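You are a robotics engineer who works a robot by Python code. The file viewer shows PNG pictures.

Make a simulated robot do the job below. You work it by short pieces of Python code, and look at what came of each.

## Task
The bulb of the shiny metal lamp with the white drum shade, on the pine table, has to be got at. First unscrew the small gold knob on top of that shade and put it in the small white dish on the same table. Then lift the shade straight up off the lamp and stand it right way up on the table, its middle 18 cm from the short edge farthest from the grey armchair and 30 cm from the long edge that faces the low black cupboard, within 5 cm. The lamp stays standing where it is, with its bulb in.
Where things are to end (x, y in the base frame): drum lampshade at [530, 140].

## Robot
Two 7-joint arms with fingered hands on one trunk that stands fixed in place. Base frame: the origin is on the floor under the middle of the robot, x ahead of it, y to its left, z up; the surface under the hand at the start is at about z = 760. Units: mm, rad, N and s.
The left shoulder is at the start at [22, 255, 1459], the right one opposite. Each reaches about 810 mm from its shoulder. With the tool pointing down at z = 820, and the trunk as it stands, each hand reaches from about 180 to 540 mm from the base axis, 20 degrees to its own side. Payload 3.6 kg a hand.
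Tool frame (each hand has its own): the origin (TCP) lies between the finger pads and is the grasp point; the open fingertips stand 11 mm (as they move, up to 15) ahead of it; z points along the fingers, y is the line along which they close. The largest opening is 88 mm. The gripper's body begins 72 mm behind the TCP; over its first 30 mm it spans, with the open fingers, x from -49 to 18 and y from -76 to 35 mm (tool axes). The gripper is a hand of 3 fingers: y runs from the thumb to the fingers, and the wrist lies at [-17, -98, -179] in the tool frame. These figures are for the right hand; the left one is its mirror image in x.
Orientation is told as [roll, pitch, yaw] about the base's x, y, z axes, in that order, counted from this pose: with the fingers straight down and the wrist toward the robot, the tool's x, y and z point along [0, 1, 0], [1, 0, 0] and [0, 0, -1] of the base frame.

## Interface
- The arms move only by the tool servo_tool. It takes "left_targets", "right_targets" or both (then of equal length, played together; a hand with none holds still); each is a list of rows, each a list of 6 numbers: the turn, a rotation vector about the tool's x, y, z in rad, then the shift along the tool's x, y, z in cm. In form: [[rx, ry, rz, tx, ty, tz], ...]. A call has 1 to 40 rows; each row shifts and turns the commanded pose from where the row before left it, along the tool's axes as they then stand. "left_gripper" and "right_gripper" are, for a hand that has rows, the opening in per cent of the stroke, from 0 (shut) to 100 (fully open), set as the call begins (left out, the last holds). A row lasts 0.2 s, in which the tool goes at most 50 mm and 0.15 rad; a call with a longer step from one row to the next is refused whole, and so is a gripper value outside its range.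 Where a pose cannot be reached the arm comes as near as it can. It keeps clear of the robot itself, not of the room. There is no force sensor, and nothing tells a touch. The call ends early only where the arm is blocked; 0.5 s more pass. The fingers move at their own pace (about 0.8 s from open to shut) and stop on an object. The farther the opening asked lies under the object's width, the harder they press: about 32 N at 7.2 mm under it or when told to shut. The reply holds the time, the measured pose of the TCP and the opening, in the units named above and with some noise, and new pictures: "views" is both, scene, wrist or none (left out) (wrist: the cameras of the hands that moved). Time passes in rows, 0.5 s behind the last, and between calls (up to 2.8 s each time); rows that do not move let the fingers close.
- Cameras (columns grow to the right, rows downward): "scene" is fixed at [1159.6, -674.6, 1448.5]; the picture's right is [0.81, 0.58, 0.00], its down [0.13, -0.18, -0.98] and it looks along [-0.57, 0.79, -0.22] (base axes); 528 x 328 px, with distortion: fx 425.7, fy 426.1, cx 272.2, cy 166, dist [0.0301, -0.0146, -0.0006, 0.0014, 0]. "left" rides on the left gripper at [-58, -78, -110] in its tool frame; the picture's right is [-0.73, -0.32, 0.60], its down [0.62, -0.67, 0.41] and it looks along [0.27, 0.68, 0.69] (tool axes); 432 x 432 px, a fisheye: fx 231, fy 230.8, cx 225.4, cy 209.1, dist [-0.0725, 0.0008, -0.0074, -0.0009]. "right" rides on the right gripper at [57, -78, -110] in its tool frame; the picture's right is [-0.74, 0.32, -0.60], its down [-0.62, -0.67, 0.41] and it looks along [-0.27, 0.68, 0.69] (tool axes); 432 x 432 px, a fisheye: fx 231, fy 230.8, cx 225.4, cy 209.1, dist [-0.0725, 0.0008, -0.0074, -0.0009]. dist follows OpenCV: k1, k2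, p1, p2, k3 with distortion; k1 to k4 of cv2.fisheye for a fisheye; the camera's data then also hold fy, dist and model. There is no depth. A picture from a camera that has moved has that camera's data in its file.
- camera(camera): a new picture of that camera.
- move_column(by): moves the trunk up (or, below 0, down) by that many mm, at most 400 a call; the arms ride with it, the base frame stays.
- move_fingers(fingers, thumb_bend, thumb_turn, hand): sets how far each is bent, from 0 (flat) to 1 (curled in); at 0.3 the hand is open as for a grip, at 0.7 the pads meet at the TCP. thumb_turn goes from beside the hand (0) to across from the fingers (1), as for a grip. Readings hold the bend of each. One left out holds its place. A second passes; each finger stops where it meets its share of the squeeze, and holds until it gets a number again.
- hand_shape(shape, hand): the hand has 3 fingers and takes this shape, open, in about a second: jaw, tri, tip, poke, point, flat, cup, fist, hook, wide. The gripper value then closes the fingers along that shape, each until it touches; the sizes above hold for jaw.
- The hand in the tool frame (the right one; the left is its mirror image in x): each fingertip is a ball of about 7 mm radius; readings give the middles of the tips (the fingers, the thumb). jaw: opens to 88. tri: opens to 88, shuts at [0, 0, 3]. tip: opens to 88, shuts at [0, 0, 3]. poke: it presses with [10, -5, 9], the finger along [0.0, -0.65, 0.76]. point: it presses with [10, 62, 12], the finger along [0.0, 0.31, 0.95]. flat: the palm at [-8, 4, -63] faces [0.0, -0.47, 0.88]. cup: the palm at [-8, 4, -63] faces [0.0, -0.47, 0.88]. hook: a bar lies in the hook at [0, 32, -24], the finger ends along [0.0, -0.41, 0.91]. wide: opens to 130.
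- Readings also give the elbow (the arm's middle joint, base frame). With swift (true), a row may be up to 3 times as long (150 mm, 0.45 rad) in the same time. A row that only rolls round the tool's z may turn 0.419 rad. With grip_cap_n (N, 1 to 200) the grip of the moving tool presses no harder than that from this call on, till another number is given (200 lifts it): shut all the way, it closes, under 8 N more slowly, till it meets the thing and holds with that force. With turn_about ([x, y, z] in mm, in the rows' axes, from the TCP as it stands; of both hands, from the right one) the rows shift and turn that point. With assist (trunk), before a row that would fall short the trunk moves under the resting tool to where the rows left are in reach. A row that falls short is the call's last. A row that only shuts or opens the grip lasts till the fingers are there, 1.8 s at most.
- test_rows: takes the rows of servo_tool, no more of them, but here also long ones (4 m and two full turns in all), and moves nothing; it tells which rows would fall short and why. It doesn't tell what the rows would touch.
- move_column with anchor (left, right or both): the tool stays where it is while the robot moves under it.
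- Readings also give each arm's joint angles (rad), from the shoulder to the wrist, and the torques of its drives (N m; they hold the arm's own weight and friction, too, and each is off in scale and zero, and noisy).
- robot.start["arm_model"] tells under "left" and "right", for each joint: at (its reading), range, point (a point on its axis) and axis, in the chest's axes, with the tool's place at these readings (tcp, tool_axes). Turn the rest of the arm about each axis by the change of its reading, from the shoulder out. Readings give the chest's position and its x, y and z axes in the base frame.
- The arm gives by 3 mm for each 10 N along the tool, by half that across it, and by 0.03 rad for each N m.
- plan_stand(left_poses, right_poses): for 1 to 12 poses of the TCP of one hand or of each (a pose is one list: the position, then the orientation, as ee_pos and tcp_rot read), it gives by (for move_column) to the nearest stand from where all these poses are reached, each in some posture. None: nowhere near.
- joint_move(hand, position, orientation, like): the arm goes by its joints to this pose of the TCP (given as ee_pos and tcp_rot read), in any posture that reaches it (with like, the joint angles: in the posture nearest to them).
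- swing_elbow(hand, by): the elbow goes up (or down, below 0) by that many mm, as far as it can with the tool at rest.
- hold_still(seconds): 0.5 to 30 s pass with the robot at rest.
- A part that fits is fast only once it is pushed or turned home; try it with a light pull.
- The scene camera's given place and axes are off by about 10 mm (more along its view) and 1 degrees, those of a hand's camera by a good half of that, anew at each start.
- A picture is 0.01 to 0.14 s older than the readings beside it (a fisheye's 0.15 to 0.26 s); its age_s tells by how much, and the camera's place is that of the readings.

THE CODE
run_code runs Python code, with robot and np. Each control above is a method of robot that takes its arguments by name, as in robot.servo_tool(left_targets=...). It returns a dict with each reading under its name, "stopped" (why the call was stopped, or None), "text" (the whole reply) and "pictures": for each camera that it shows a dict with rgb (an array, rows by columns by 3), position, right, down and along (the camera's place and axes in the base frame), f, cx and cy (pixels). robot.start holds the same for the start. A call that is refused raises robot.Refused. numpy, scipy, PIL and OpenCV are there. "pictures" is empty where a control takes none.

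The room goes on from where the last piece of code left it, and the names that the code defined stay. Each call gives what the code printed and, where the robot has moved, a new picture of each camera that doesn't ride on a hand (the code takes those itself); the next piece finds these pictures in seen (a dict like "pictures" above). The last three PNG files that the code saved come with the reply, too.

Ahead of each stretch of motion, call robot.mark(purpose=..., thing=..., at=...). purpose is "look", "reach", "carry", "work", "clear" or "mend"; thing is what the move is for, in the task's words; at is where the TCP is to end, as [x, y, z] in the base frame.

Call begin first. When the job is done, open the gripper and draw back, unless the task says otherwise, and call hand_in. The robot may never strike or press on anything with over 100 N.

Request:
begin()

```text
The code runs in /workdir/runs/start0.
time_s: 0.0
left_ee_pos: [331.1, 467.5, 1429.4]
left_tcp_rot: [0.0, 0.001, -0.003]
left_gripper_width: 87.8
left_shape: jaw
left_bend: [0.3, 0.3, 0.97]
left_fingertips: [[-9.6, 52.0, 3.7], [9.8, 50.9, 2.0], [0.2, -50.4, 0.9]]
left_joint angles: [0.061, 1.316, 0.731, 2.124, 1.454, -1.785, 0.384]
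left_joint torques: [3.2, 10.89, 4.26, -0.77, -0.04, 0.66, -0.07]
left_elbow: [47.9, 559.1, 1402.7]
right_ee_pos: [413.5, 29.6, 1513.7]
right_tcp_rot: [-0.003, 0.003, -0.001]
right_gripper_width: 87.6
right_shape: jaw
right_bend: [0.3, 0.3, 0.97]
right_fingertips: [[10.6, 51.3, 3.0], [-10.0, 50.6, 3.8], [-0.3, -50.7, 1.5]]
right_joint angles: [1.857, 0.051, -1.091, 1.609, 1.185, -2.014, 1.381]
right_joint torques: [13.83, 1.45, 5.97, -2.78, -0.56, 0.03, 0.0]
right_elbow: [320.0, -247.8, 1556.8]
trunk travel left (down, up): [-600.0, 157.0]
chest position: [4.8, 2.5, 1458.5]
chest axes: [[1.0, -0.0004, -0.0079], [0.0004, 1.0, -0.0015], [0.0079, 0.0015, 1.0]]
at 0 s; pictures: scene
```

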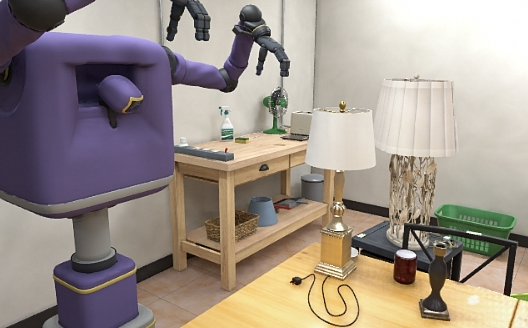

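```python
import pprint, cv2
from PIL import Image
print({k:(v if k not in('pictures',) else None) for k,v in robot.start.items()})
P={}
for c in ['scene','left','right']:
    r=robot.camera(camera=c)
    p=r['pictures'][c]; P[c]=p
    print(c,{k:v for k,v in p.items() if k!='rgb'})
    im=Image.fromarray(p['rgb']); im=im.resize((im.width*3 if c=='scene' else im.width*2,im.height*3 if c=='scene' else im.height*2),Image.LANCZOS); im.save(f'{c}0.png')
```

```text
{'stopped': None, 'text': 'time_s: 0.0\nleft_ee_pos: [331.1, 467.5, 1429.4]\nleft_tcp_rot: [0.0, 0.001, -0.003]\nleft_gripper_width: 87.8\nleft_shape: jaw\nleft_bend: [0.3, 0.3, 0.97]\nleft_fingertips: [[-9.6, 52.0, 3.7], [9.8, 50.9, 2.0], [0.2, -50.4, 0.9]]\nleft_joint angles: [0.061, 1.316, 0.731, 2.124, 1.454, -1.785, 0.384]\nleft_joint torques: [3.2, 10.89, 4.26, -0.77, -0.04, 0.66, -0.07]\nleft_elbow: [47.9, 559.1, 1402.7]\nright_ee_pos: [413.5, 29.6, 1513.7]\nright_tcp_rot: [-0.003, 0.003, -0.001]\nright_gripper_width: 87.6\nright_shape: jaw\nright_bend: [0.3, 0.3, 0.97]\nright_fingertips: [[10.6, 51.3, 3.0], [-10.0, 50.6, 3.8], [-0.3, -50.7, 1.5]]\nright_joint angles: [1.857, 0.051, -1.091, 1.609, 1.185, -2.014, 1.381]\nright_joint torques: [13.83, 1.45, 5.97, -2.78, -0.56, 0.03, 0.0]\nright_elbow: [320.0, -247.8, 1556.8]\ntrunk travel left (down, up): [-600.0, 157.0]\nchest position: [4.8, 2.5, 1458.5]\nchest axes: [[1.0, -0.0004, -0.0079], [0.0004, 1.0, -0.0015], [0.0079, 0.0015, 1.0]]', 'time_s': 0.0, 'left_ee_pos': [331.1, 467.5, 1429.4], 'left_tcp_rot': [0.0, 0.001, -0.003], 'left_gripper_width': 87.8, 'left_shape': 'jaw', 'left_bend': [0.3, 0.3, 0.97], 'left_fingertips': [[-9.6, 52.0, 3.7], [9.8, 50.9, 2.0], [0.2, -50.4, 0.9]], 'left_joint angles': [0.061, 1.316, 0.731, 2.124, 1.454, -1.785, 0.384],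 'left_joint torques': [3.2, 10.89, 4.26, -0.77, -0.04, 0.66, -0.07], 'left_elbow': [47.9, 559.1, 1402.7], 'right_ee_pos': [413.5, 29.6, 1513.7], 'right_tcp_rot': [-0.003, 0.003, -0.001], 'right_gripper_width': 87.6, 'right_shape': 'jaw', 'right_bend': [0.3, 0.3, 0.97], 'right_fingertips': [[10.6, 51.3, 3.0], [-10.0, 50.6, 3.8], [-0.3, -50.7, 1.5]], 'right_joint angles': [1.857, 0.051, -1.091, 1.609, 1.185, -2.014, 1.381], 'right_joint torques': [13.83, 1.45, 5.97, -2.78, -0.56, 0.03, 0.0], 'right_elbow': [320.0, -247.8, 1556.8], 'trunk travel left (down, up)': [-600.0, 157.0], 'chest position': [4.8, 2.5, 1458.5], 'chest axes': [[1.0, -0.0004, -0.0079], [0.0004, 1.0, -0.0015], [0.0079, 0.0015, 1.0]], 'pictures': None, 'arm_model': {'left': {'at': [0.06091, 1.31633, 0.73182, 2.12459, 1.45438, -1.786, 0.38327], 'range': [[-1.15192, 2.96706], [-0.40143, 2.56563], [-2.56563, 2.56563], [0.03491, 2.51327], [-2.86234, 2.86234], [-2.00713, 2.00713], [-3.00197, 3.00197]], 'point': [[17.0, 184.4, 1.1], [17.0, 252.4, 1.2], [18.5, 343.1, -22.2], [42.4, 559.4, -56.6], [107.8, 552.1, 14.2], [223.1, 480.3, 155.3], [256.5, 480.3, 111.7]], 'axis': [[0.0, -1.0, -0.0015], [0.998, -0.0001, 0.0629], [-0.0158, -0.9682, 0.2498], [0.7122, -0.1863, -0.6768], [-0.5886, 0.3669, -0.7204], [-0.2972, -0.9269, -0.2293], [-0.6088, -0.0011, 0.7933]], 'slides': [False, False, False, False, False, False, False], 'tcp': [322.4, 463.8, -22.8], 'tool_axes': [[0.0005, 1.0, 0.0017], [1.0, -0.0005, 0.0088], [0.0088, 0.0017, -1.0]]}, 'right': {'at': [1.85668, 0.05114, -1.09083, 1.60989, 1.18421, -2.01341, 1.3809], 'range': [[-1.15192, 2.96706], [-0.40143, 2.56563], [-2.56563, 2.56563], [0.03491, 2.51327], [-2.86234, 2.86234], [-2.00713, 2.00713], [-3.00197, 3.00197]], 'point': [[17.0, -188.7, 0.5], [17.0, -256.8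, 0.4], [106.6, -261.6, 27.0], [313.2, -247.0, 102.2], [329.5, -165.8, 152.1], [304.9, 7.8, 239.3], [338.4, 7.9, 195.7]], 'axis': [[0.0, -1.0, -0.0015], [0.2841, 0.0014, -0.9588], [0.9576, -0.0515, 0.2836], [-0.2746, -0.4625, 0.8431], [-0.1251, 0.8865, 0.4455], [0.7795, -0.19, 0.5969], [0.6082, 0.0016, -0.7938]], 'slides': [False, False, False, False, False, False, False], 'tcp': [404.2, 24.9, 61.2], 'tool_axes': [[0.0, 1.0, 0.002], [1.0, 0.0, 0.008], [0.008, 0.002, -1.0]]}}}
scene {'position': array([1159.6, -674.6, 1448.5]), 'right': array([0.8141, 0.5807, 0.    ]), 'down': array([ 0.1261, -0.1768, -0.9761]), 'along': array([-0.5668,  0.7947, -0.2172]), 'f': 425.7, 'cx': 272.2, 'cy': 166.0, 'fy': 426.1, 'dist': array([ 0.0301, -0.0146, -0.0006,  0.0014,  0.    ]), 'model': 'radial', 'age_s': 0.059}
left {'position': array([ 252. ,  411.4, 1540.1]), 'right': array([-0.3202, -0.7344, -0.5985]), 'down': array([-0.6653,  0.6241, -0.4099]), 'along': array([ 0.6745,  0.2669, -0.6883]), 'f': 231.0, 'cx': 225.4, 'cy': 209.1, 'fy': 230.8, 'dist': array([-0.0725,  0.0008, -0.0074, -0.0009]), 'model': 'fisheye', 'age_s': 0.202}
right {'position': array([ 335.8,   88.1, 1623. ]), 'right': array([ 0.3184, -0.7335,  0.6005]), 'down': array([-0.665 , -0.6243, -0.41  ]), 'along': array([ 0.6756, -0.2687, -0.6866]), 'f': 231.0, 'cx': 225.4, 'cy': 209.1, 'fy': 230.8, 'dist': array([-0.0725,  0.0008, -0.0074, -0.0009]), 'model': 'fisheye', 'age_s': 0.215}
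at 0 s; pictures: scene0.png, left0.png, right0.png
```

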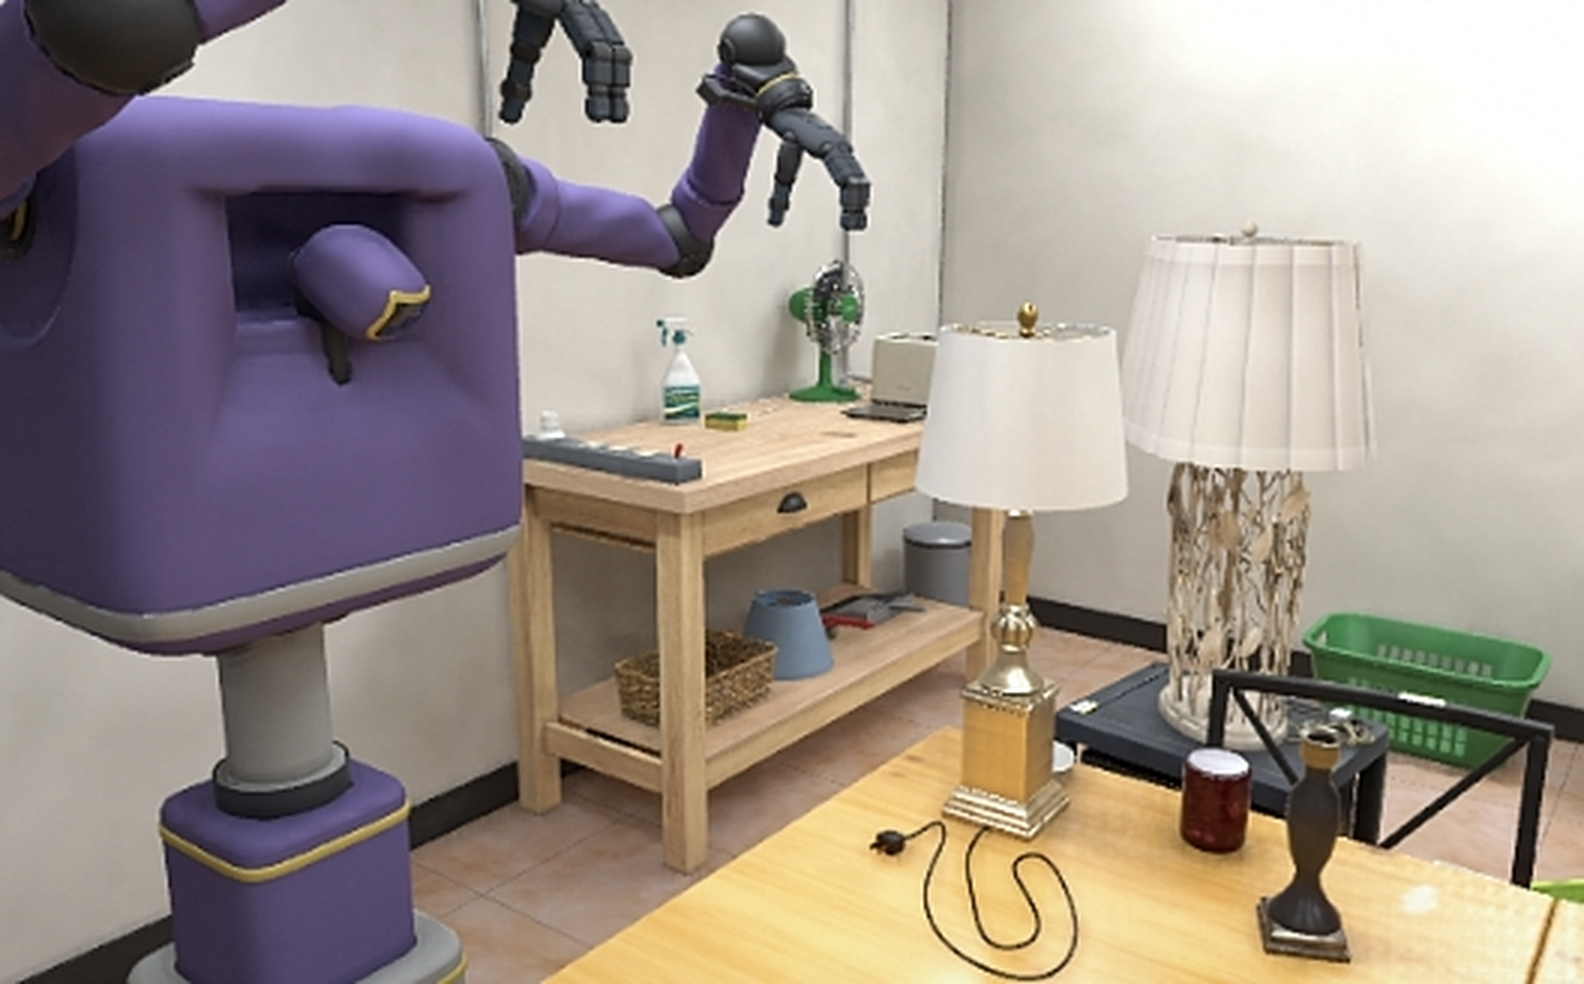

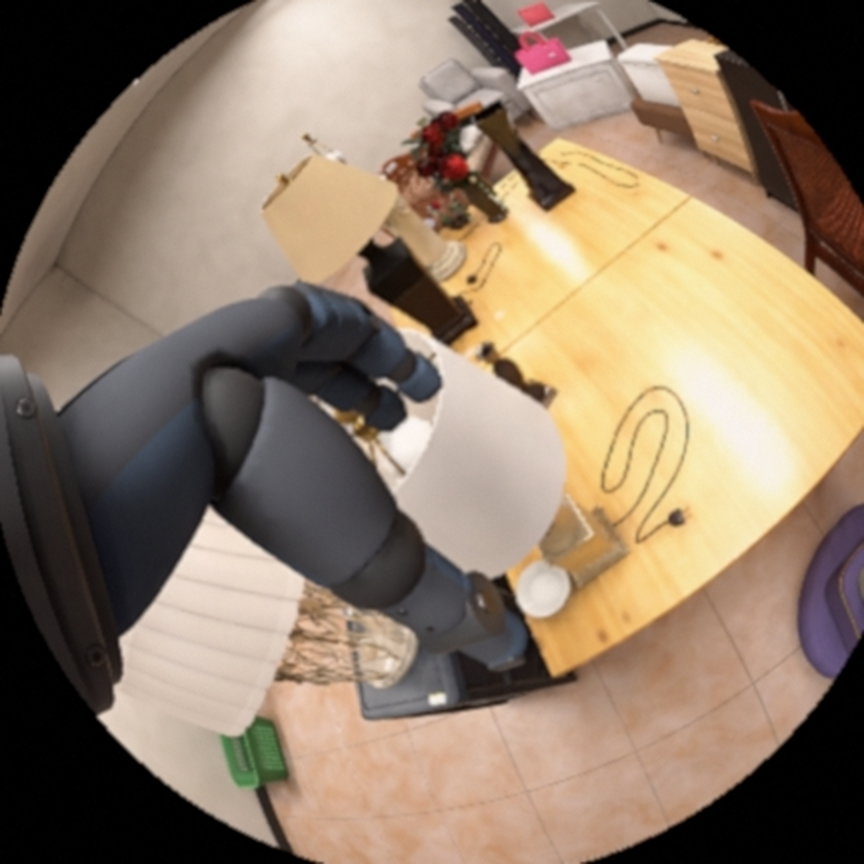

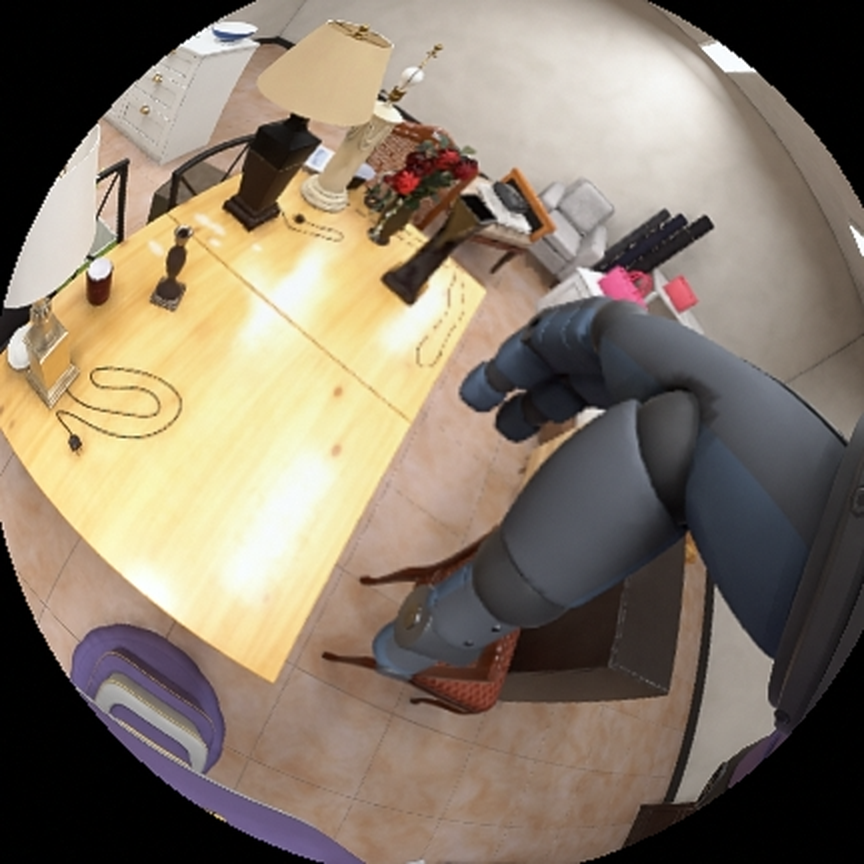

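```python
from scipy.spatial.transform import Rotation as Rot
def ray(p,u,v):
    K=np.array([[p['f'],0,p['cx']],[0,p['fy'],p['cy']],[0,0,1.]])
    pt=np.array([[[u,v]]],float)
    if p['model']=='fisheye':
        x=(u-p['cx'])/p['f']; y=(v-p['cy'])/p['fy']; td=np.hypot(x,y); k=p['dist']; t=td
        for i in range(30):
            f=t*(1+k[0]*t**2+k[1]*t**4+k[2]*t**6+k[3]*t**8)-td
            df=1+3*k[0]*t**2+5*k[1]*t**4+7*k[2]*t**6+9*k[3]*t**8
            t-=f/df
        d=np.array([np.sin(t)*x/max(td,1e-9),np.sin(t)*y/max(td,1e-9),np.cos(t)])
    else:
        q=cv2.undistortPoints(pt,K,np.array(p['dist'],float))[0,0]; d=np.array([q[0],q[1],1])
    w=d[0]*p['right']+d[1]*p['down']+d[2]*p['along']
    return np.array(p['position'],float),w/np.linalg.norm(w)
def proj(p,X):
    X=np.atleast_2d(np.array(X,float))-p['position']
    c=np.stack([X@p['right'],X@p['down'],X@p['along']],1)
    k=p['dist']
    if p['model']=='fisheye':
        r=np.hypot(c[:,0],c[:,1]); t=np.arctan2(r,c[:,2]); td=t*(1+k[0]*t**2+k[1]*t**4+k[2]*t**6+k[3]*t**8)
        x=td*c[:,0]/np.maximum(r,1e-9); y=td*c[:,1]/np.maximum(r,1e-9)
    else:
        a=c[:,0]/c[:,2]; b=c[:,1]/c[:,2]; r2=a*a+b*b; g=1+k[0]*r2+k[1]*r2**2+k[4]*r2**3
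        x=a*g+2*k[2]*a*b+k[3]*(r2+2*a*a); y=b*g+k[2]*(r2+2*b*b)+2*k[3]*a*b
    return np.stack([p['f']*x+p['cx'],p['fy']*y+p['cy']],1)
def onz(p,u,v,z):
    o,d=ray(p,u,v); return o+d*(z-o[2])/d[2]
def tri(obs):
    A=np.zeros((3,3)); b=np.zeros(3); rs=[ray(*o) for o in obs]
    for o,d in rs:
        M=np.eye(3)-np.outer(d,d); A+=M; b+=M@o
    X=np.linalg.solve(A,b)
    return X,[float(np.linalg.norm(np.cross(X-o,d))) for o,d in rs]
def crop(p,box,name,s=8,pts=None,grid=10):
    from PIL import ImageDraw
    u0,v0,u1,v1=box
    im=Image.fromarray(p['rgb']).crop(box).resize(((u1-u0)*s,(v1-v0)*s),Image.BICUBIC)
    d=ImageDraw.Draw(im)
    if grid:
        for u in range((u0//grid+1)*grid,u1,grid):
            x=(u-u0+.5)*s; d.line([x,0,x,8],fill=(255,0,0)); d.text((x+2,8),str(u),fill=(255,0,0))
        for v in range((v0//grid+1)*grid,v1,grid):
            y=(v-v0+.5)*s; d.line([0,y,8,y],fill=(255,0,0)); d.text((10,y-5),str(v),fill=(255,0,0))
    if pts is not None:
        for q in proj(p,pts):
            x=(q[0]-u0+.5)*s; y=(q[1]-v0+.5)*s; d.ellipse([x-1.5,y-1.5,x+1.5,y+1.5],fill=(0,255,0))
    im.save(name)
np.set_printoptions(precision=3,suppress=True)
crop(P['scene'],(290,90,400,190),'a.png',9)
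crop(P['left'],(140,130,330,350),'b.png',5)
crop(P['scene'],(280,160,430,300),'c.png',7)
```

```text
at 0 s; pictures: a.png, b.png, c.png
```

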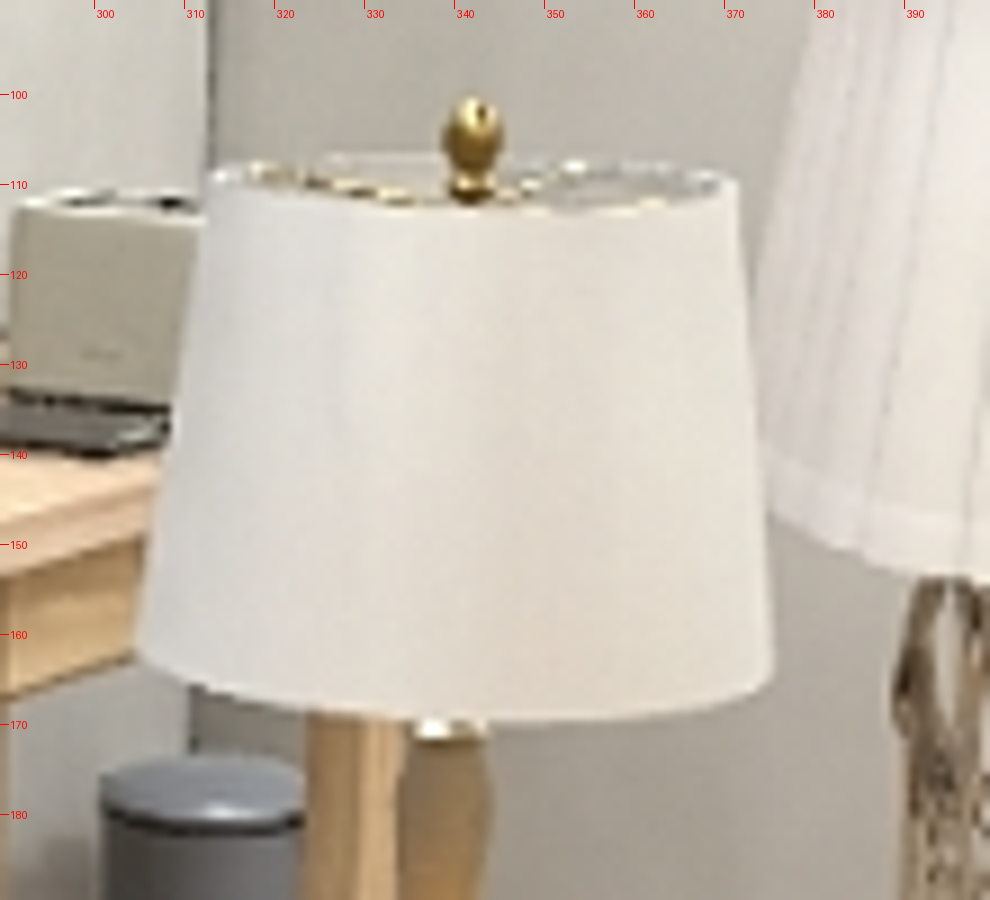

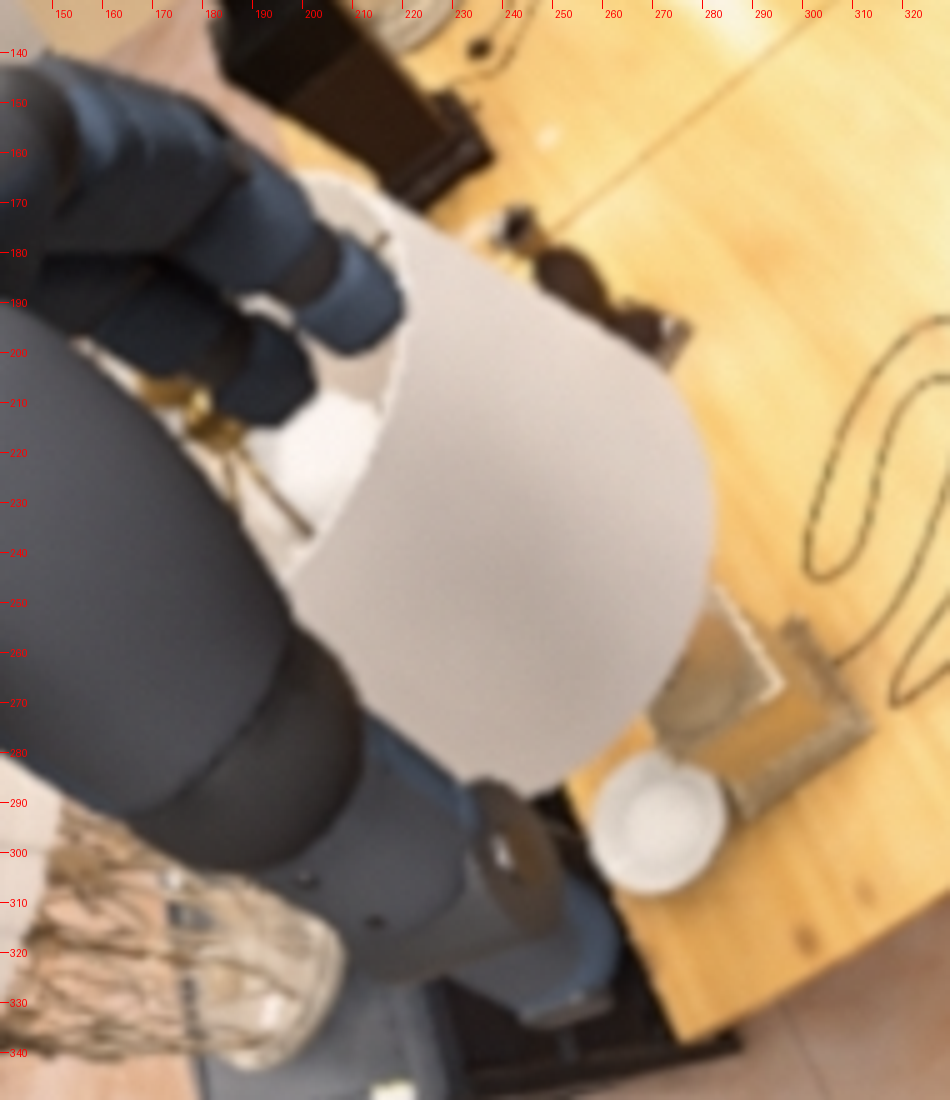

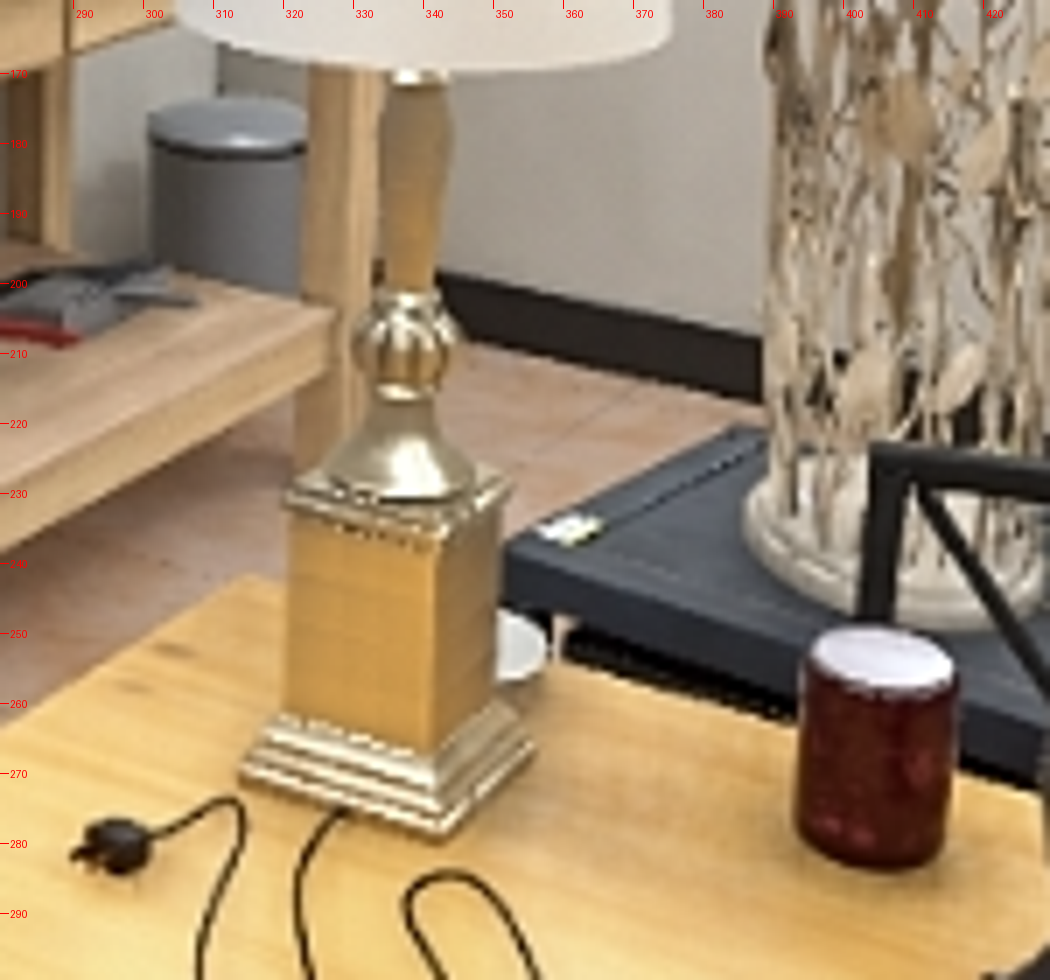

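```python
S,L,R=P['scene'],P['left'],P['right']
print('knob',tri([(S,342,104.7),(L,173,207.5)]))
print('knob base',tri([(S,341.8,110.3),(L,179.5,210.5)]))
print('corner',tri([(S,314.5,241.3),(L,276,338)]))
print('plug',tri([(S,296,280),(L,338.5,258.5),(R,37,221)]))
print('base front left',tri([(S,313.3,270.5),(L,313.8,275.8)]))
for z in (750,760,770):
    print(z)
    print(' S base',onz(S,313.3,270.5,z),onz(S,342.5,279.5,z),onz(S,356.3,266.5,z))
    print(' L base',onz(L,313.8,275.8,z),onz(L,298.5,253,z),onz(L,288.5,293.5,z))
    print(' corner',onz(S,314.5,241.3,z),onz(L,276,338,z), 'R',onz(R,137,341,z),onz(R,243,145,z),onz(L,278.5,69,z))
    print(' dish',onz(L,271.3,294,z+15))
crop(R,(0,100,130,260),'a.png',6)
crop(L,(280,170,380,300),'b.png',7)
```

```text
knob (array([ 538.832,  576.31 , 1338.359]), [5.4703460488378255, 5.470346048837526])
knob base (array([ 539.844,  575.692, 1321.816]), [4.1230105995601045, 4.123010599559934])
corner (array([356.445, 747.496, 773.974]), [0.12007976755756068, 0.12007976755731808])
plug (array([480.665, 414.767, 780.538]), [2.305198268781667, 3.981158940480599, 4.9091166400602075])
base front left (array([483.499, 521.384, 773.795]), [1.6250102082020321, 1.6250102082019358])
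750
 S base [458.934 561.635 750.   ] [574.166 561.553 750.   ] [570.386 681.482 750.   ]
 L base [492.086 525.873 750.   ] [604.096 530.453 750.   ] [491.065 638.984 750.   ]
 corner [327.861 797.876 750.   ] [359.81  758.105 750.   ] R [ 364.741 -162.149  750.   ] [1829.312 -158.145  750.   ] [1795.681 -165.973  750.   ]
 dish [522.675 694.087 765.   ]
760
 S base [468.965 543.936 760.   ] [582.548 543.856 760.   ] [578.821 662.068 760.   ]
 L base [489.048 524.424 760.   ] [599.639 528.946 760.   ] [488.039 636.104 760.   ]
 corner [339.768 776.795 760.   ] [358.446 753.717 760.   ] R [ 364.41  -159.282  760.   ] [1812.204 -155.324  760.   ] [1776.144 -158.666  760.   ]
 dish [519.183 690.44  775.   ]
770
 S base [478.996 526.238 770.   ] [590.929 526.159 770.   ] [587.257 642.654 770.   ]
 L base [486.009 522.975 770.   ] [595.183 527.439 770.   ] [485.014 633.223 770.   ]
 corner [351.676 755.714 770.   ] [357.081 749.329 770.   ] R [ 364.078 -156.415  770.   ] [1795.097 -152.504  770.   ] [1756.606 -151.358  770.   ]
 dish [515.691 686.793 785.   ]
at 0 s; pictures: a.png, b.png
```

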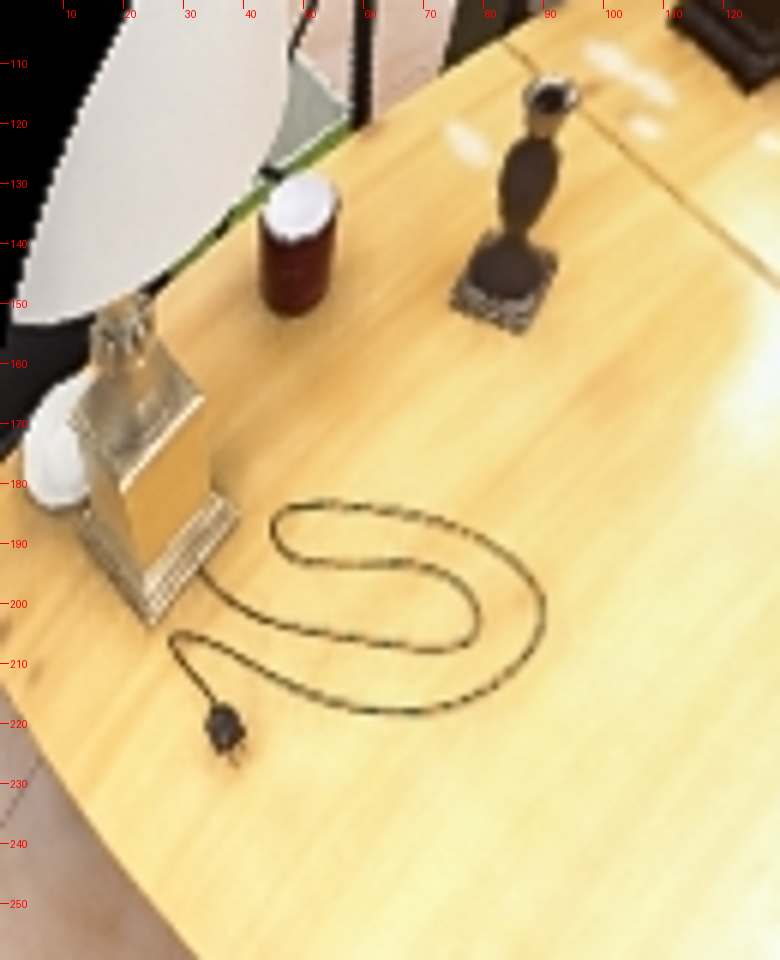

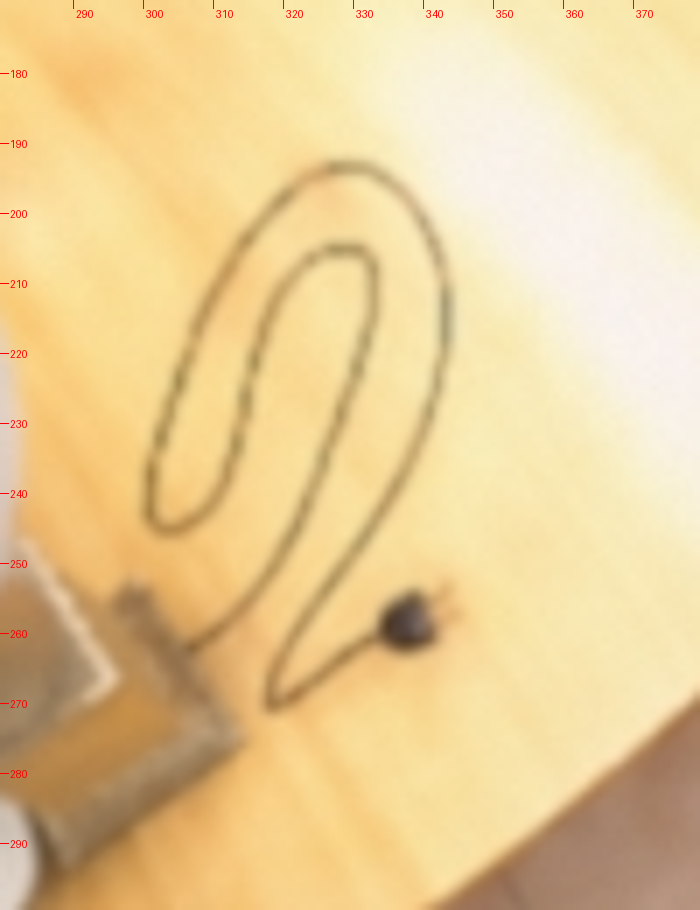

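```python
from scipy.optimize import least_squares
AM=robot.start['arm_model']
R0=np.array([[0,1,0],[1,0,0],[0,0,-1.]]).T
def rpy2R(rpy): return Rot.from_euler('xyz',rpy).as_matrix()@R0
def R2rpy(M): return Rot.from_matrix(M@R0.T).as_euler('xyz')
def fk(q,chest,side='left',CA=None):
    m=AM[side]; Rm=np.eye(3); t=np.zeros(3); pts=[]
    for i in range(7):
        a=np.array(m['axis'][i]); a=a/np.linalg.norm(a); p=np.array(m['point'][i])
        pts.append(Rm@p+t)
        Ri=Rot.from_rotvec(a*(q[i]-m['at'][i])).as_matrix()
        t=Rm@(p-Ri@p)+t; Rm=Rm@Ri
    CA=np.array(robot.start['chest axes']).T if CA is None else CA
    return CA@(Rm@np.array(m['tcp'])+t)+chest, CA@Rm@np.array(m['tool_axes']).T, np.array([CA@p+chest for p in pts])
ch0=np.array(robot.start['chest position'])
q0=np.array(robot.start['left_joint angles'])
print(fk(q0,ch0))
lo,hi=np.array(AM['left']['range']).T
def ik(pos,Rt,chest,qi,w=0.5,marg=0.03):
    def f(q):
        p,Rm,_=fk(q,chest)
        return np.r_[p-pos,300*Rot.from_matrix(Rm@Rt.T).as_rotvec(),w*(q-qi)]
    s=least_squares(f,np.clip(qi,lo+marg+1e-3,hi-marg-1e-3),bounds=(lo+marg,hi-marg))
    return s.x,np.linalg.norm(s.fun[:6])
K=np.array([539,576,1338.])
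for dz in (0,-100,100):
  print('dz',dz)
  for sg in (1,-1):
    q=q0.copy()
    for y in np.arange(0,141 if sg>0 else -100,20*sg):
        q,e=ik(K,rpy2R([0,0,np.radians(y)]),ch0+[0,0,dz],q)
        print(y,round(e,1),q,fk(q,ch0+[0,0,dz])[2][3].round())
print('other lamp',tri([(S,409,238),(L,190,321)]))
```

```text
(array([ 327.477,  466.156, 1432.297]), array([[ 0.   ,  1.   ,  0.001],
       [ 1.   , -0.   , -0.001],
       [-0.001,  0.001, -1.   ]]), array([[  21.882,  186.895, 1459.189],
       [  21.91 ,  254.895, 1459.187],
       [  23.266,  345.552, 1435.609],
       [  47.004,  561.774, 1400.611],
       [ 113.019,  554.617, 1470.857],
       [ 229.532,  483.107, 1611.111],
       [ 262.599,  483.   , 1567.256]]))
dz 0
0 0.0 [ 1.016  0.871 -0.112  1.105  0.848 -1.546 -0.283] [ 210.  491. 1376.]
20 0.0 [ 0.954  0.856 -0.112  1.25   0.638 -1.572  0.11 ] [ 207.  488. 1362.]
40 0.0 [ 0.963  0.813 -0.153  1.303  0.41  -1.663  0.452] [ 217.  478. 1357.]
60 0.0 [ 1.022  0.751 -0.215  1.264  0.195 -1.784  0.743] [ 235.  463. 1361.]
80 0.0 [ 1.115  0.674 -0.277  1.134  0.007 -1.899  1.003] [ 257.  443. 1373.]
100 0.0 [ 1.242  0.582 -0.314  0.897 -0.155 -1.977  1.255] [ 282.  419. 1398.]
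120 0.0 [ 1.485  0.467 -0.361  0.404 -0.259 -1.93   1.563] [ 307.  386. 1460.]
140 25.5 [ 1.579  0.416 -0.187  0.194 -0.435 -1.972  1.865] [ 310.  376. 1489.]
0 0.0 [ 1.016  0.871 -0.112  1.105  0.848 -1.546 -0.283] [ 210.  491. 1376.]
-20 0.0 [ 1.169  0.84  -0.135  0.848  0.964 -1.605 -0.725] [ 227.  485. 1402.]
-40 1.6 [ 1.583  0.742 -0.246  0.195  0.881 -1.617 -1.313] [ 257.  461. 1489.]
-60 29.7 [ 1.585  0.742 -0.335  0.194  0.99  -1.76  -1.588] [ 258.  459. 1489.]
-80 55.1 [ 1.602  0.739 -0.605  0.194  1.214 -1.888 -1.857] [ 263.  453. 1489.]
dz -100
0 0.0 [-0.891  2.089  0.973  0.944  1.945 -1.124 -0.198] [ 169.  514. 1456.]
20 0.0 [-0.796  2.087  0.861  1.108  1.693 -1.1    0.329] [ 160.  515. 1466.]
40 0.0 [-0.76   2.148  0.776  1.165  1.53  -1.181  0.788] [ 167.  505. 1480.]
60 0.0 [-0.784  2.252  0.722  1.123  1.482 -1.318  1.151] [ 188.  485. 1492.]
80 0.0 [-0.861  2.376  0.699  0.977  1.519 -1.478  1.419] [ 218.  457. 1496.]
100 0.0 [-1.     2.522  0.705  0.685  1.591 -1.652  1.582] [ 258.  421. 1482.]
120 20.0 [-1.122  2.536  0.972  0.546  1.402 -1.879  1.804] [ 273.  413. 1460.]
140 48.1 [-1.122  2.536  0.906  0.525  1.533 -1.977  2.101] [ 273.  414. 1458.]
0 0.0 [-0.891  2.089  0.973  0.944  1.945 -1.124 -0.198] [ 169.  514. 1456.]
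-20 0.0 [-1.055  2.187  1.135  0.615  2.174 -1.312 -0.739] [ 204.  494. 1447.]
-40 16.3 [-1.122  2.384  0.662  0.213  2.832 -1.552 -1.265] [ 248.  456. 1441.]
-60 44.2 [-1.122  2.378  0.693  0.239  2.832 -1.688 -1.541] [ 247.  457. 1441.]
-80 69.8 [-1.122  2.397  0.67   0.253  2.832 -1.832 -1.823] [ 250.  453. 1442.]
dz 100
0 0.0 [ 0.766  0.847 -0.057  1.116  0.878 -1.344 -0.308] [ 186.  488. 1429.]
20 0.0 [ 0.704  0.818 -0.043  1.26   0.625 -1.372  0.121] [ 182.  482. 1414.]
40 0.0 [ 0.716  0.763 -0.069  1.312  0.367 -1.477  0.489] [ 192.  469. 1406.]
60 0.0 [ 0.782  0.694 -0.117  1.274  0.139 -1.614  0.799] [ 212.  452. 1407.]
80 0.0 [ 0.886  0.618 -0.165  1.144 -0.05  -1.745  1.072] [ 238.  432. 1418.]
100 0.0 [ 1.028  0.539 -0.2    0.91  -0.196 -1.838  1.34 ] [ 268.  410. 1442.]
120 0.0 [ 1.277  0.451 -0.235  0.442 -0.292 -1.813  1.653] [ 302.  385. 1502.]
140 24.4 [ 1.404  0.406 -0.053  0.194 -0.47  -1.838  1.955] [ 310.  376. 1538.]
0 0.0 [ 0.766  0.847 -0.057  1.116  0.878 -1.344 -0.308] [ 186.  488. 1429.]
-20 0.0 [ 0.924  0.822 -0.076  0.861  1.022 -1.427 -0.786] [ 210.  482. 1452.]
-40 0.6 [ 1.359  0.738 -0.177  0.198  0.957 -1.481 -1.406] [ 257.  461. 1537.]
-60 28.5 [ 1.373  0.737 -0.273  0.194  1.043 -1.628 -1.681] [ 259.  459. 1539.]
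-80 53.5 [ 1.4    0.736 -0.548  0.194  1.248 -1.756 -1.945] [ 264.  453. 1541.]
other lamp (array([ 617.875, 1145.442,  723.295]), [6.084631781382688, 6.084631781382353])
at 0 s; pictures: none, as the robot has not moved
```

```python
from scipy.spatial.transform import Slerp
cmd={'p':np.array(robot.start['left_ee_pos'],float),'R':rpy2R([0,0,0])}
def rows_for(path,p=None,Rm=None):
    p=cmd['p'] if p is None else p; Rm=cmd['R'] if Rm is None else Rm
    rows=[]
    for q,Rq in path:
        rows.append([float(x) for x in np.r_[Rot.from_matrix(Rm.T@Rq).as_rotvec(),Rm.T@(q-p)/10]])
        p,Rm=q,Rq
    return rows
def prof(n,ramp=2):
    w=np.array([min(1,(i+1)/(ramp+1),(n-i)/(ramp+1)) for i in range(n)],float); return np.cumsum(w)/w.sum()
def line(p1,R1,v=35,w=0.11,p0=None,Ra=None,ramp=2):
    p0=cmd['p'] if p0 is None else p0; Ra=cmd['R'] if Ra is None else Ra
    p1=np.array(p1,float); rv=Rot.from_matrix(Ra.T@R1).as_rotvec()
    n=1
    while True:
        s=prof(n,ramp); m=np.diff(np.r_[0,s]).max()
        if m*np.linalg.norm(p1-p0)<=v and m*np.linalg.norm(rv)<=w: break
        n+=1
    return [(p0+(p1-p0)*t,Ra@Rot.from_rotvec(rv*t).as_matrix()) for t in s]
LOG=[]
def show(r):
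    print('t',r['time_s'],'stopped',r['stopped'],'pos',r['left_ee_pos'],'rot',r['left_tcp_rot'],'w',r['left_gripper_width'],'cmd',cmd['p'].round(1),R2rpy(cmd['R']))
    print('  q',r['left_joint angles'],'tq',r['left_joint torques'],'elbow',r['left_elbow'],'chest',r['chest position'],'tips',r['left_fingertips'])
def go(path,grip=None,**kw):
    a=dict(left_targets=rows_for(path),**kw)
    if grip is not None: a['left_gripper']=grip
    r=robot.servo_tool(**a); cmd['p'],cmd['R']=path[-1][0].copy(),path[-1][1].copy()
    LOG.append(r); show(r); return r
def test(path):
    r=robot.test_rows(left_targets=rows_for(path)); print(r['text'])
def Y(deg): return rpy2R([0,0,np.radians(deg)])
PIC=[]
def snap(c='left'):
    r=robot.camera(camera=c); p=r['pictures'][c]; p['r']={k:v for k,v in r.items() if k!='pictures'}; PIC.append(p); return p
def big(p,name,s=2): Image.fromarray(p['rgb']).resize((p['rgb'].shape[1]*s,p['rgb'].shape[0]*s),Image.LANCZOS).save(name)
L0=snap()
path=line([470,540,1420],Y(-12))
test(path)
robot.mark(purpose='reach',thing='small gold knob',at=[539,576,1340])
r=go(path)
L1=snap(); big(L1,'a.png')
```

```text
every row is in reach
left fingertips at the last pose, as now bent (base frame): [[516.0, 519.0, 1419.0], [520.0, 538.0, 1419.0], [418.0, 550.0, 1421.0]]
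t 2.8 stopped None pos [467.3, 538.6, 1420.1] rot [-0.001, 0.004, -0.213] w 87.9 cmd [ 470.  540. 1420.] [ 0.     0.    -0.209]
  q [-0.353, 1.904, 0.463, 1.417, 2.012, -1.068, -0.241] tq [5.82, 12.15, 6.07, -2.02, 0.35, 0.62, -0.08] elbow [85.1, 542.6, 1559.9] chest [5.1, 2.6, 1458.5] tips [[-9.6, 52.0, 3.7], [9.8, 50.9, 2.0], [0.2, -50.4, 0.9]]
at 3 s; pictures: scene, a.png
```

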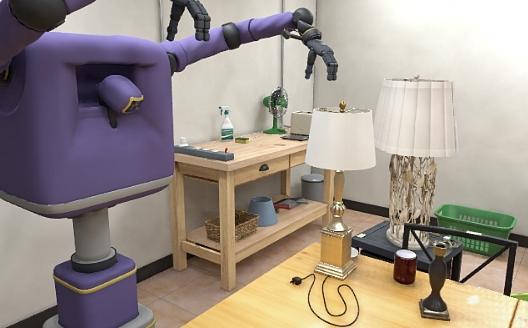

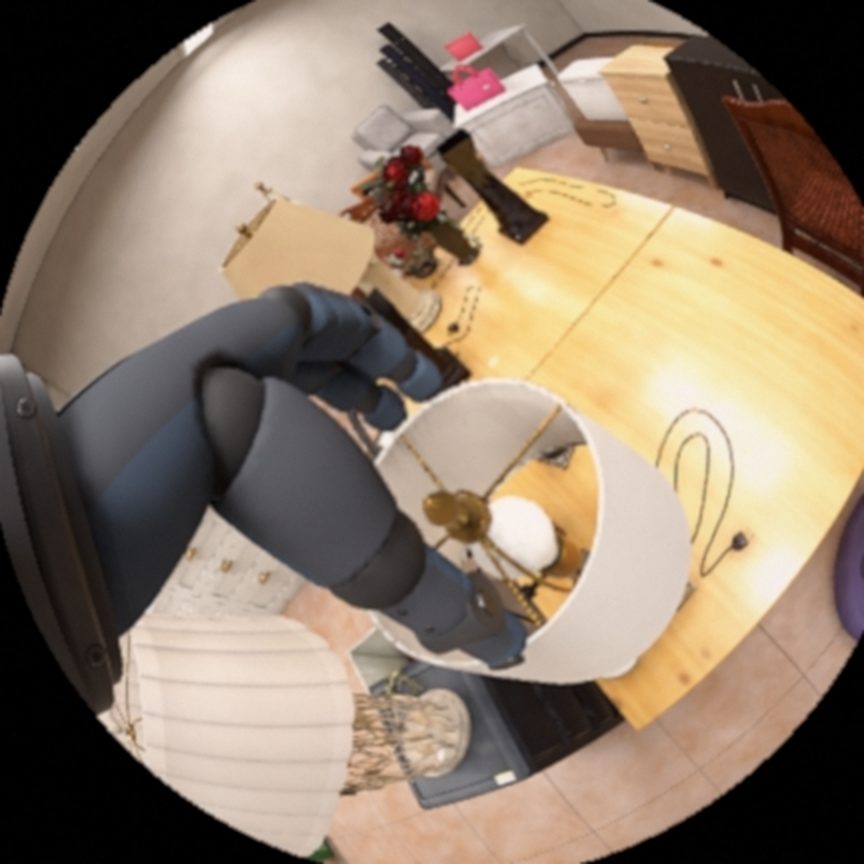

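```python
def avgsnap(n=4,c='left'):
    ps=[robot.camera(camera=c) for i in range(n)]
    p=dict(ps[0]['pictures'][c])
    p['rgb']=np.mean([q['pictures'][c]['rgb'].astype(float) for q in ps],0).round().astype(np.uint8)
    for k in('position','right','down','along'): p[k]=np.mean([q['pictures'][c][k] for q in ps],0)
    p['ee']=np.mean([q['left_ee_pos'] for q in ps],0); p['rot']=np.mean([q['left_tcp_rot'] for q in ps],0)
    p['r']={k:v for k,v in ps[-1].items() if k!='pictures'}
    print('t',ps[-1]['time_s'],p['ee'],p['rot'],np.std([q['left_ee_pos'] for q in ps],0))
    return p
L1=avgsnap(); S1=avgsnap(c='scene')
crop(L1,(175,180,315,345),'a.png',6)
crop(L1,(200,230,260,290),'b.png',14,grid=5)
crop(S1,(280,0,380,120),'c.png',8)
```

```text
Traceback (most recent call last):
  File "code6", line 11, in <module>
    L1=avgsnap(); S1=avgsnap(c='scene')
  File "code6", line 7, in avgsnap
    p['ee']=np.mean([q['left_ee_pos'] for q in ps],0); p['rot']=np.mean([q['left_tcp_rot'] for q in ps],0)
                     ~^^^^^^^^^^^^^^^
KeyError: 'left_ee_pos'
at 3 s; pictures: none, as the robot has not moved
```

```python
print(L1['r'])
def avgsnap(n=4,c='left'):
    ps=[robot.camera(camera=c) for i in range(n)]
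    p=dict(ps[0]['pictures'][c])
    p['rgb']=np.mean([q['pictures'][c]['rgb'].astype(float) for q in ps],0).round().astype(np.uint8)
    for k in('position','right','down','along'): p[k]=np.mean([q['pictures'][c][k] for q in ps],0)
    print('cam',p['position'],np.std([q['pictures'][c]['position'] for q in ps],0))
    return p
L1=avgsnap(); S1=avgsnap(c='scene')
crop(L1,(175,180,315,345),'a.png',6)
crop(L1,(200,230,260,290),'b.png',14,grid=5)
crop(S1,(280,0,380,120),'c.png',8)
```

```text
{'stopped': None, 'text': 'taken', 'taken': ''}
cam [ 378.8  498.7 1530.2] [0. 0. 0.]
cam [1159.6 -674.6 1448.5] [0. 0. 0.]
at 3 s; pictures: a.png, b.png, c.png
```

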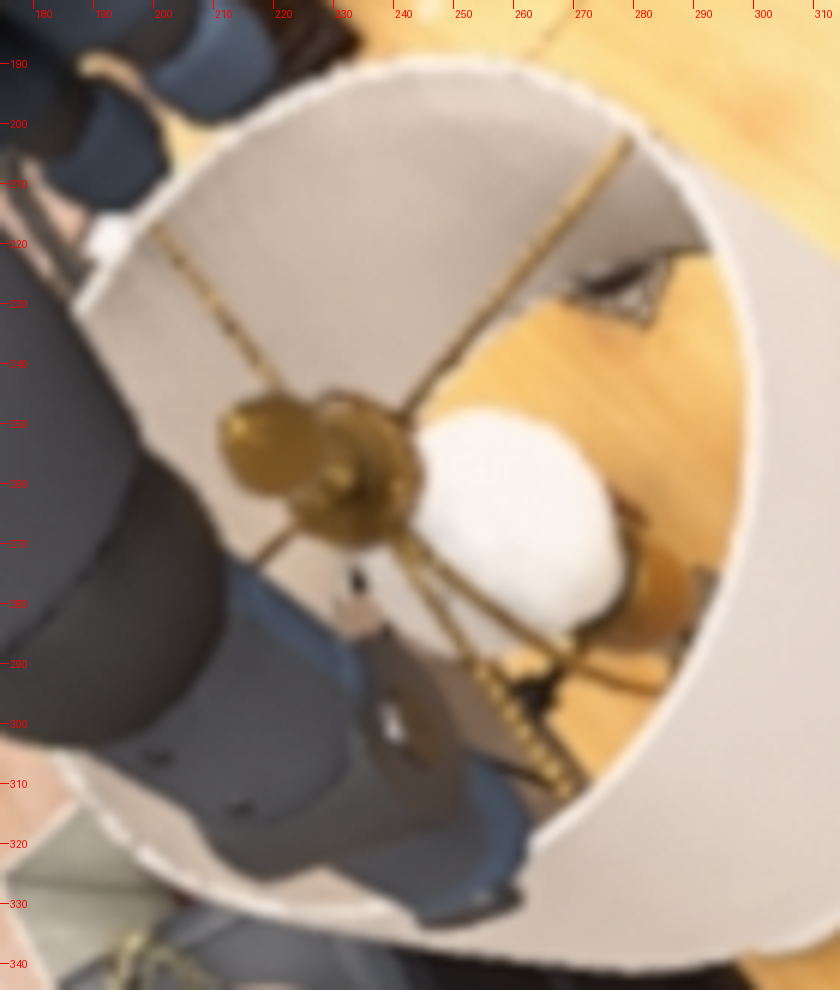

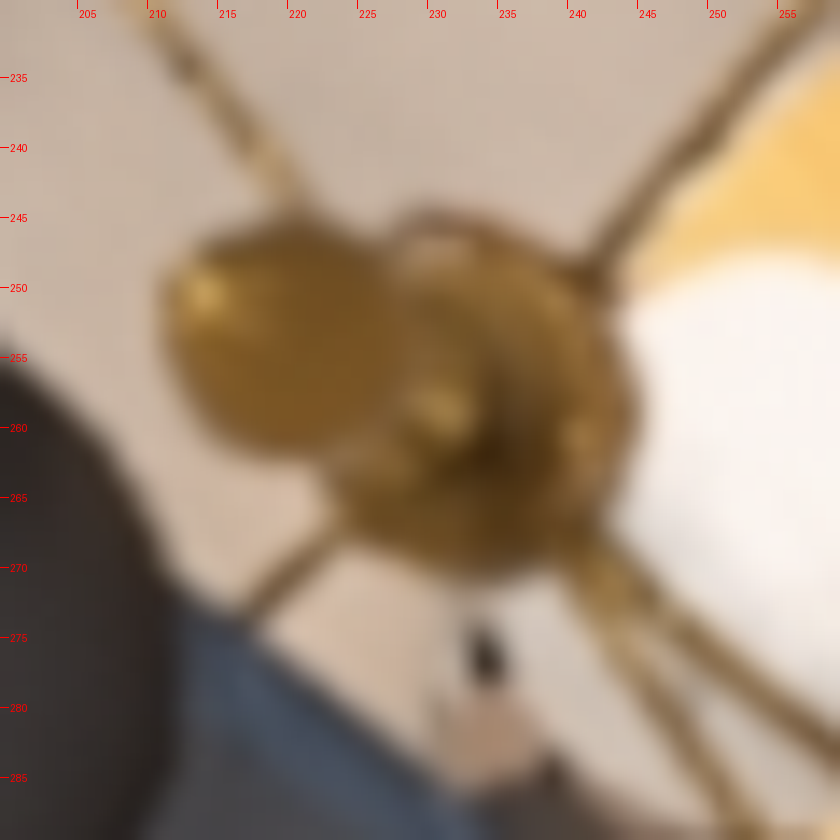

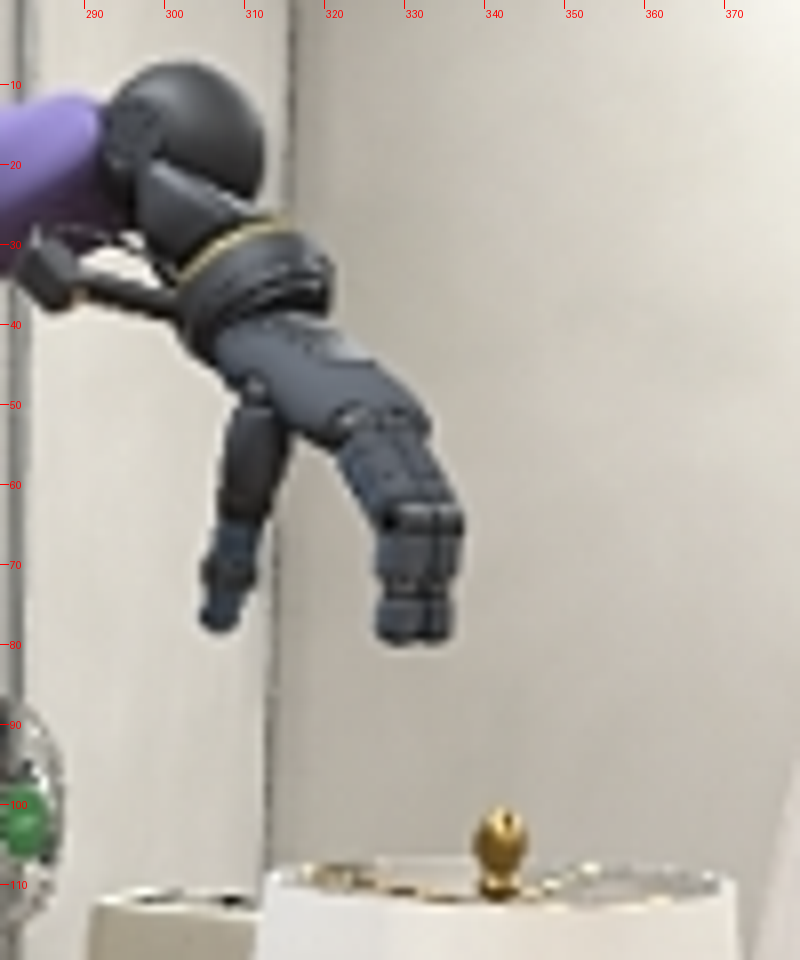

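```python
def tips(r,side='left'):
    return np.array(r[side+'_ee_pos'])+np.array(r[side+'_fingertips'])@rpy2R(r[side+'_tcp_rot']).T
r1=LOG[-1]
print(tips(r1)); print('scene',proj(S1,tips(r1))); print('left',proj(L1,tips(r1)))
print('scene0',proj(S,tips(robot.start)),proj(S,tips(robot.start,'right')))
print('knob',tri([(S,342,104.7),(L1,219.7,253.8)]),tri([(L,173,207.5),(L1,219.7,253.8)]))
print('hub',tri([(L,183,215.5),(L1,233,257.7)]))
print('spoke end',tri([(L,202,237),(L1,269.5,312.5)]),tri([(L,216.5,176.5),(L1,279.5,202.5)]))
crop(L1,(170,165,280,345),'a.png',5,pts=tips(r1))
crop(S1,(295,50,350,120),'b.png',12,pts=tips(r1),grid=5)
crop(S,(155,0,300,85),'c.png',8,pts=np.r_[tips(robot.start),tips(robot.start,'right')])
```

```text
[[ 516.08   518.224 1416.202]
 [ 519.113  537.418 1417.887]
 [ 418.078  549.449 1419.401]]
scene [[326.799  81.686]
 [330.626  81.017]
 [304.878  80.112]]
left [[214.377 196.022]
 [195.824 211.519]
 [252.861 325.65 ]]
scene0 [[280.27   78.474]
 [283.444  77.837]
 [256.481  77.237]] [[204.465  42.26 ]
 [197.565  42.106]
 [169.501  42.772]]
knob (array([ 540.55 ,  572.585, 1340.584]), [4.060061775460253, 4.060061775459906]) (array([ 541.591,  575.134, 1331.38 ]), [2.2874784236200716, 2.287478423620118])
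hub (array([ 538.779,  574.484, 1307.914]), [5.128312366098659, 5.128312366098669])
spoke end (array([ 459.105,  563.314, 1312.736]), [11.538676033315507, 11.538676033315424]) (array([ 534.828,  484.969, 1321.816]), [1.3525196183015078, 1.3525196183013808])
at 3 s; pictures: a.png, b.png, c.png
```

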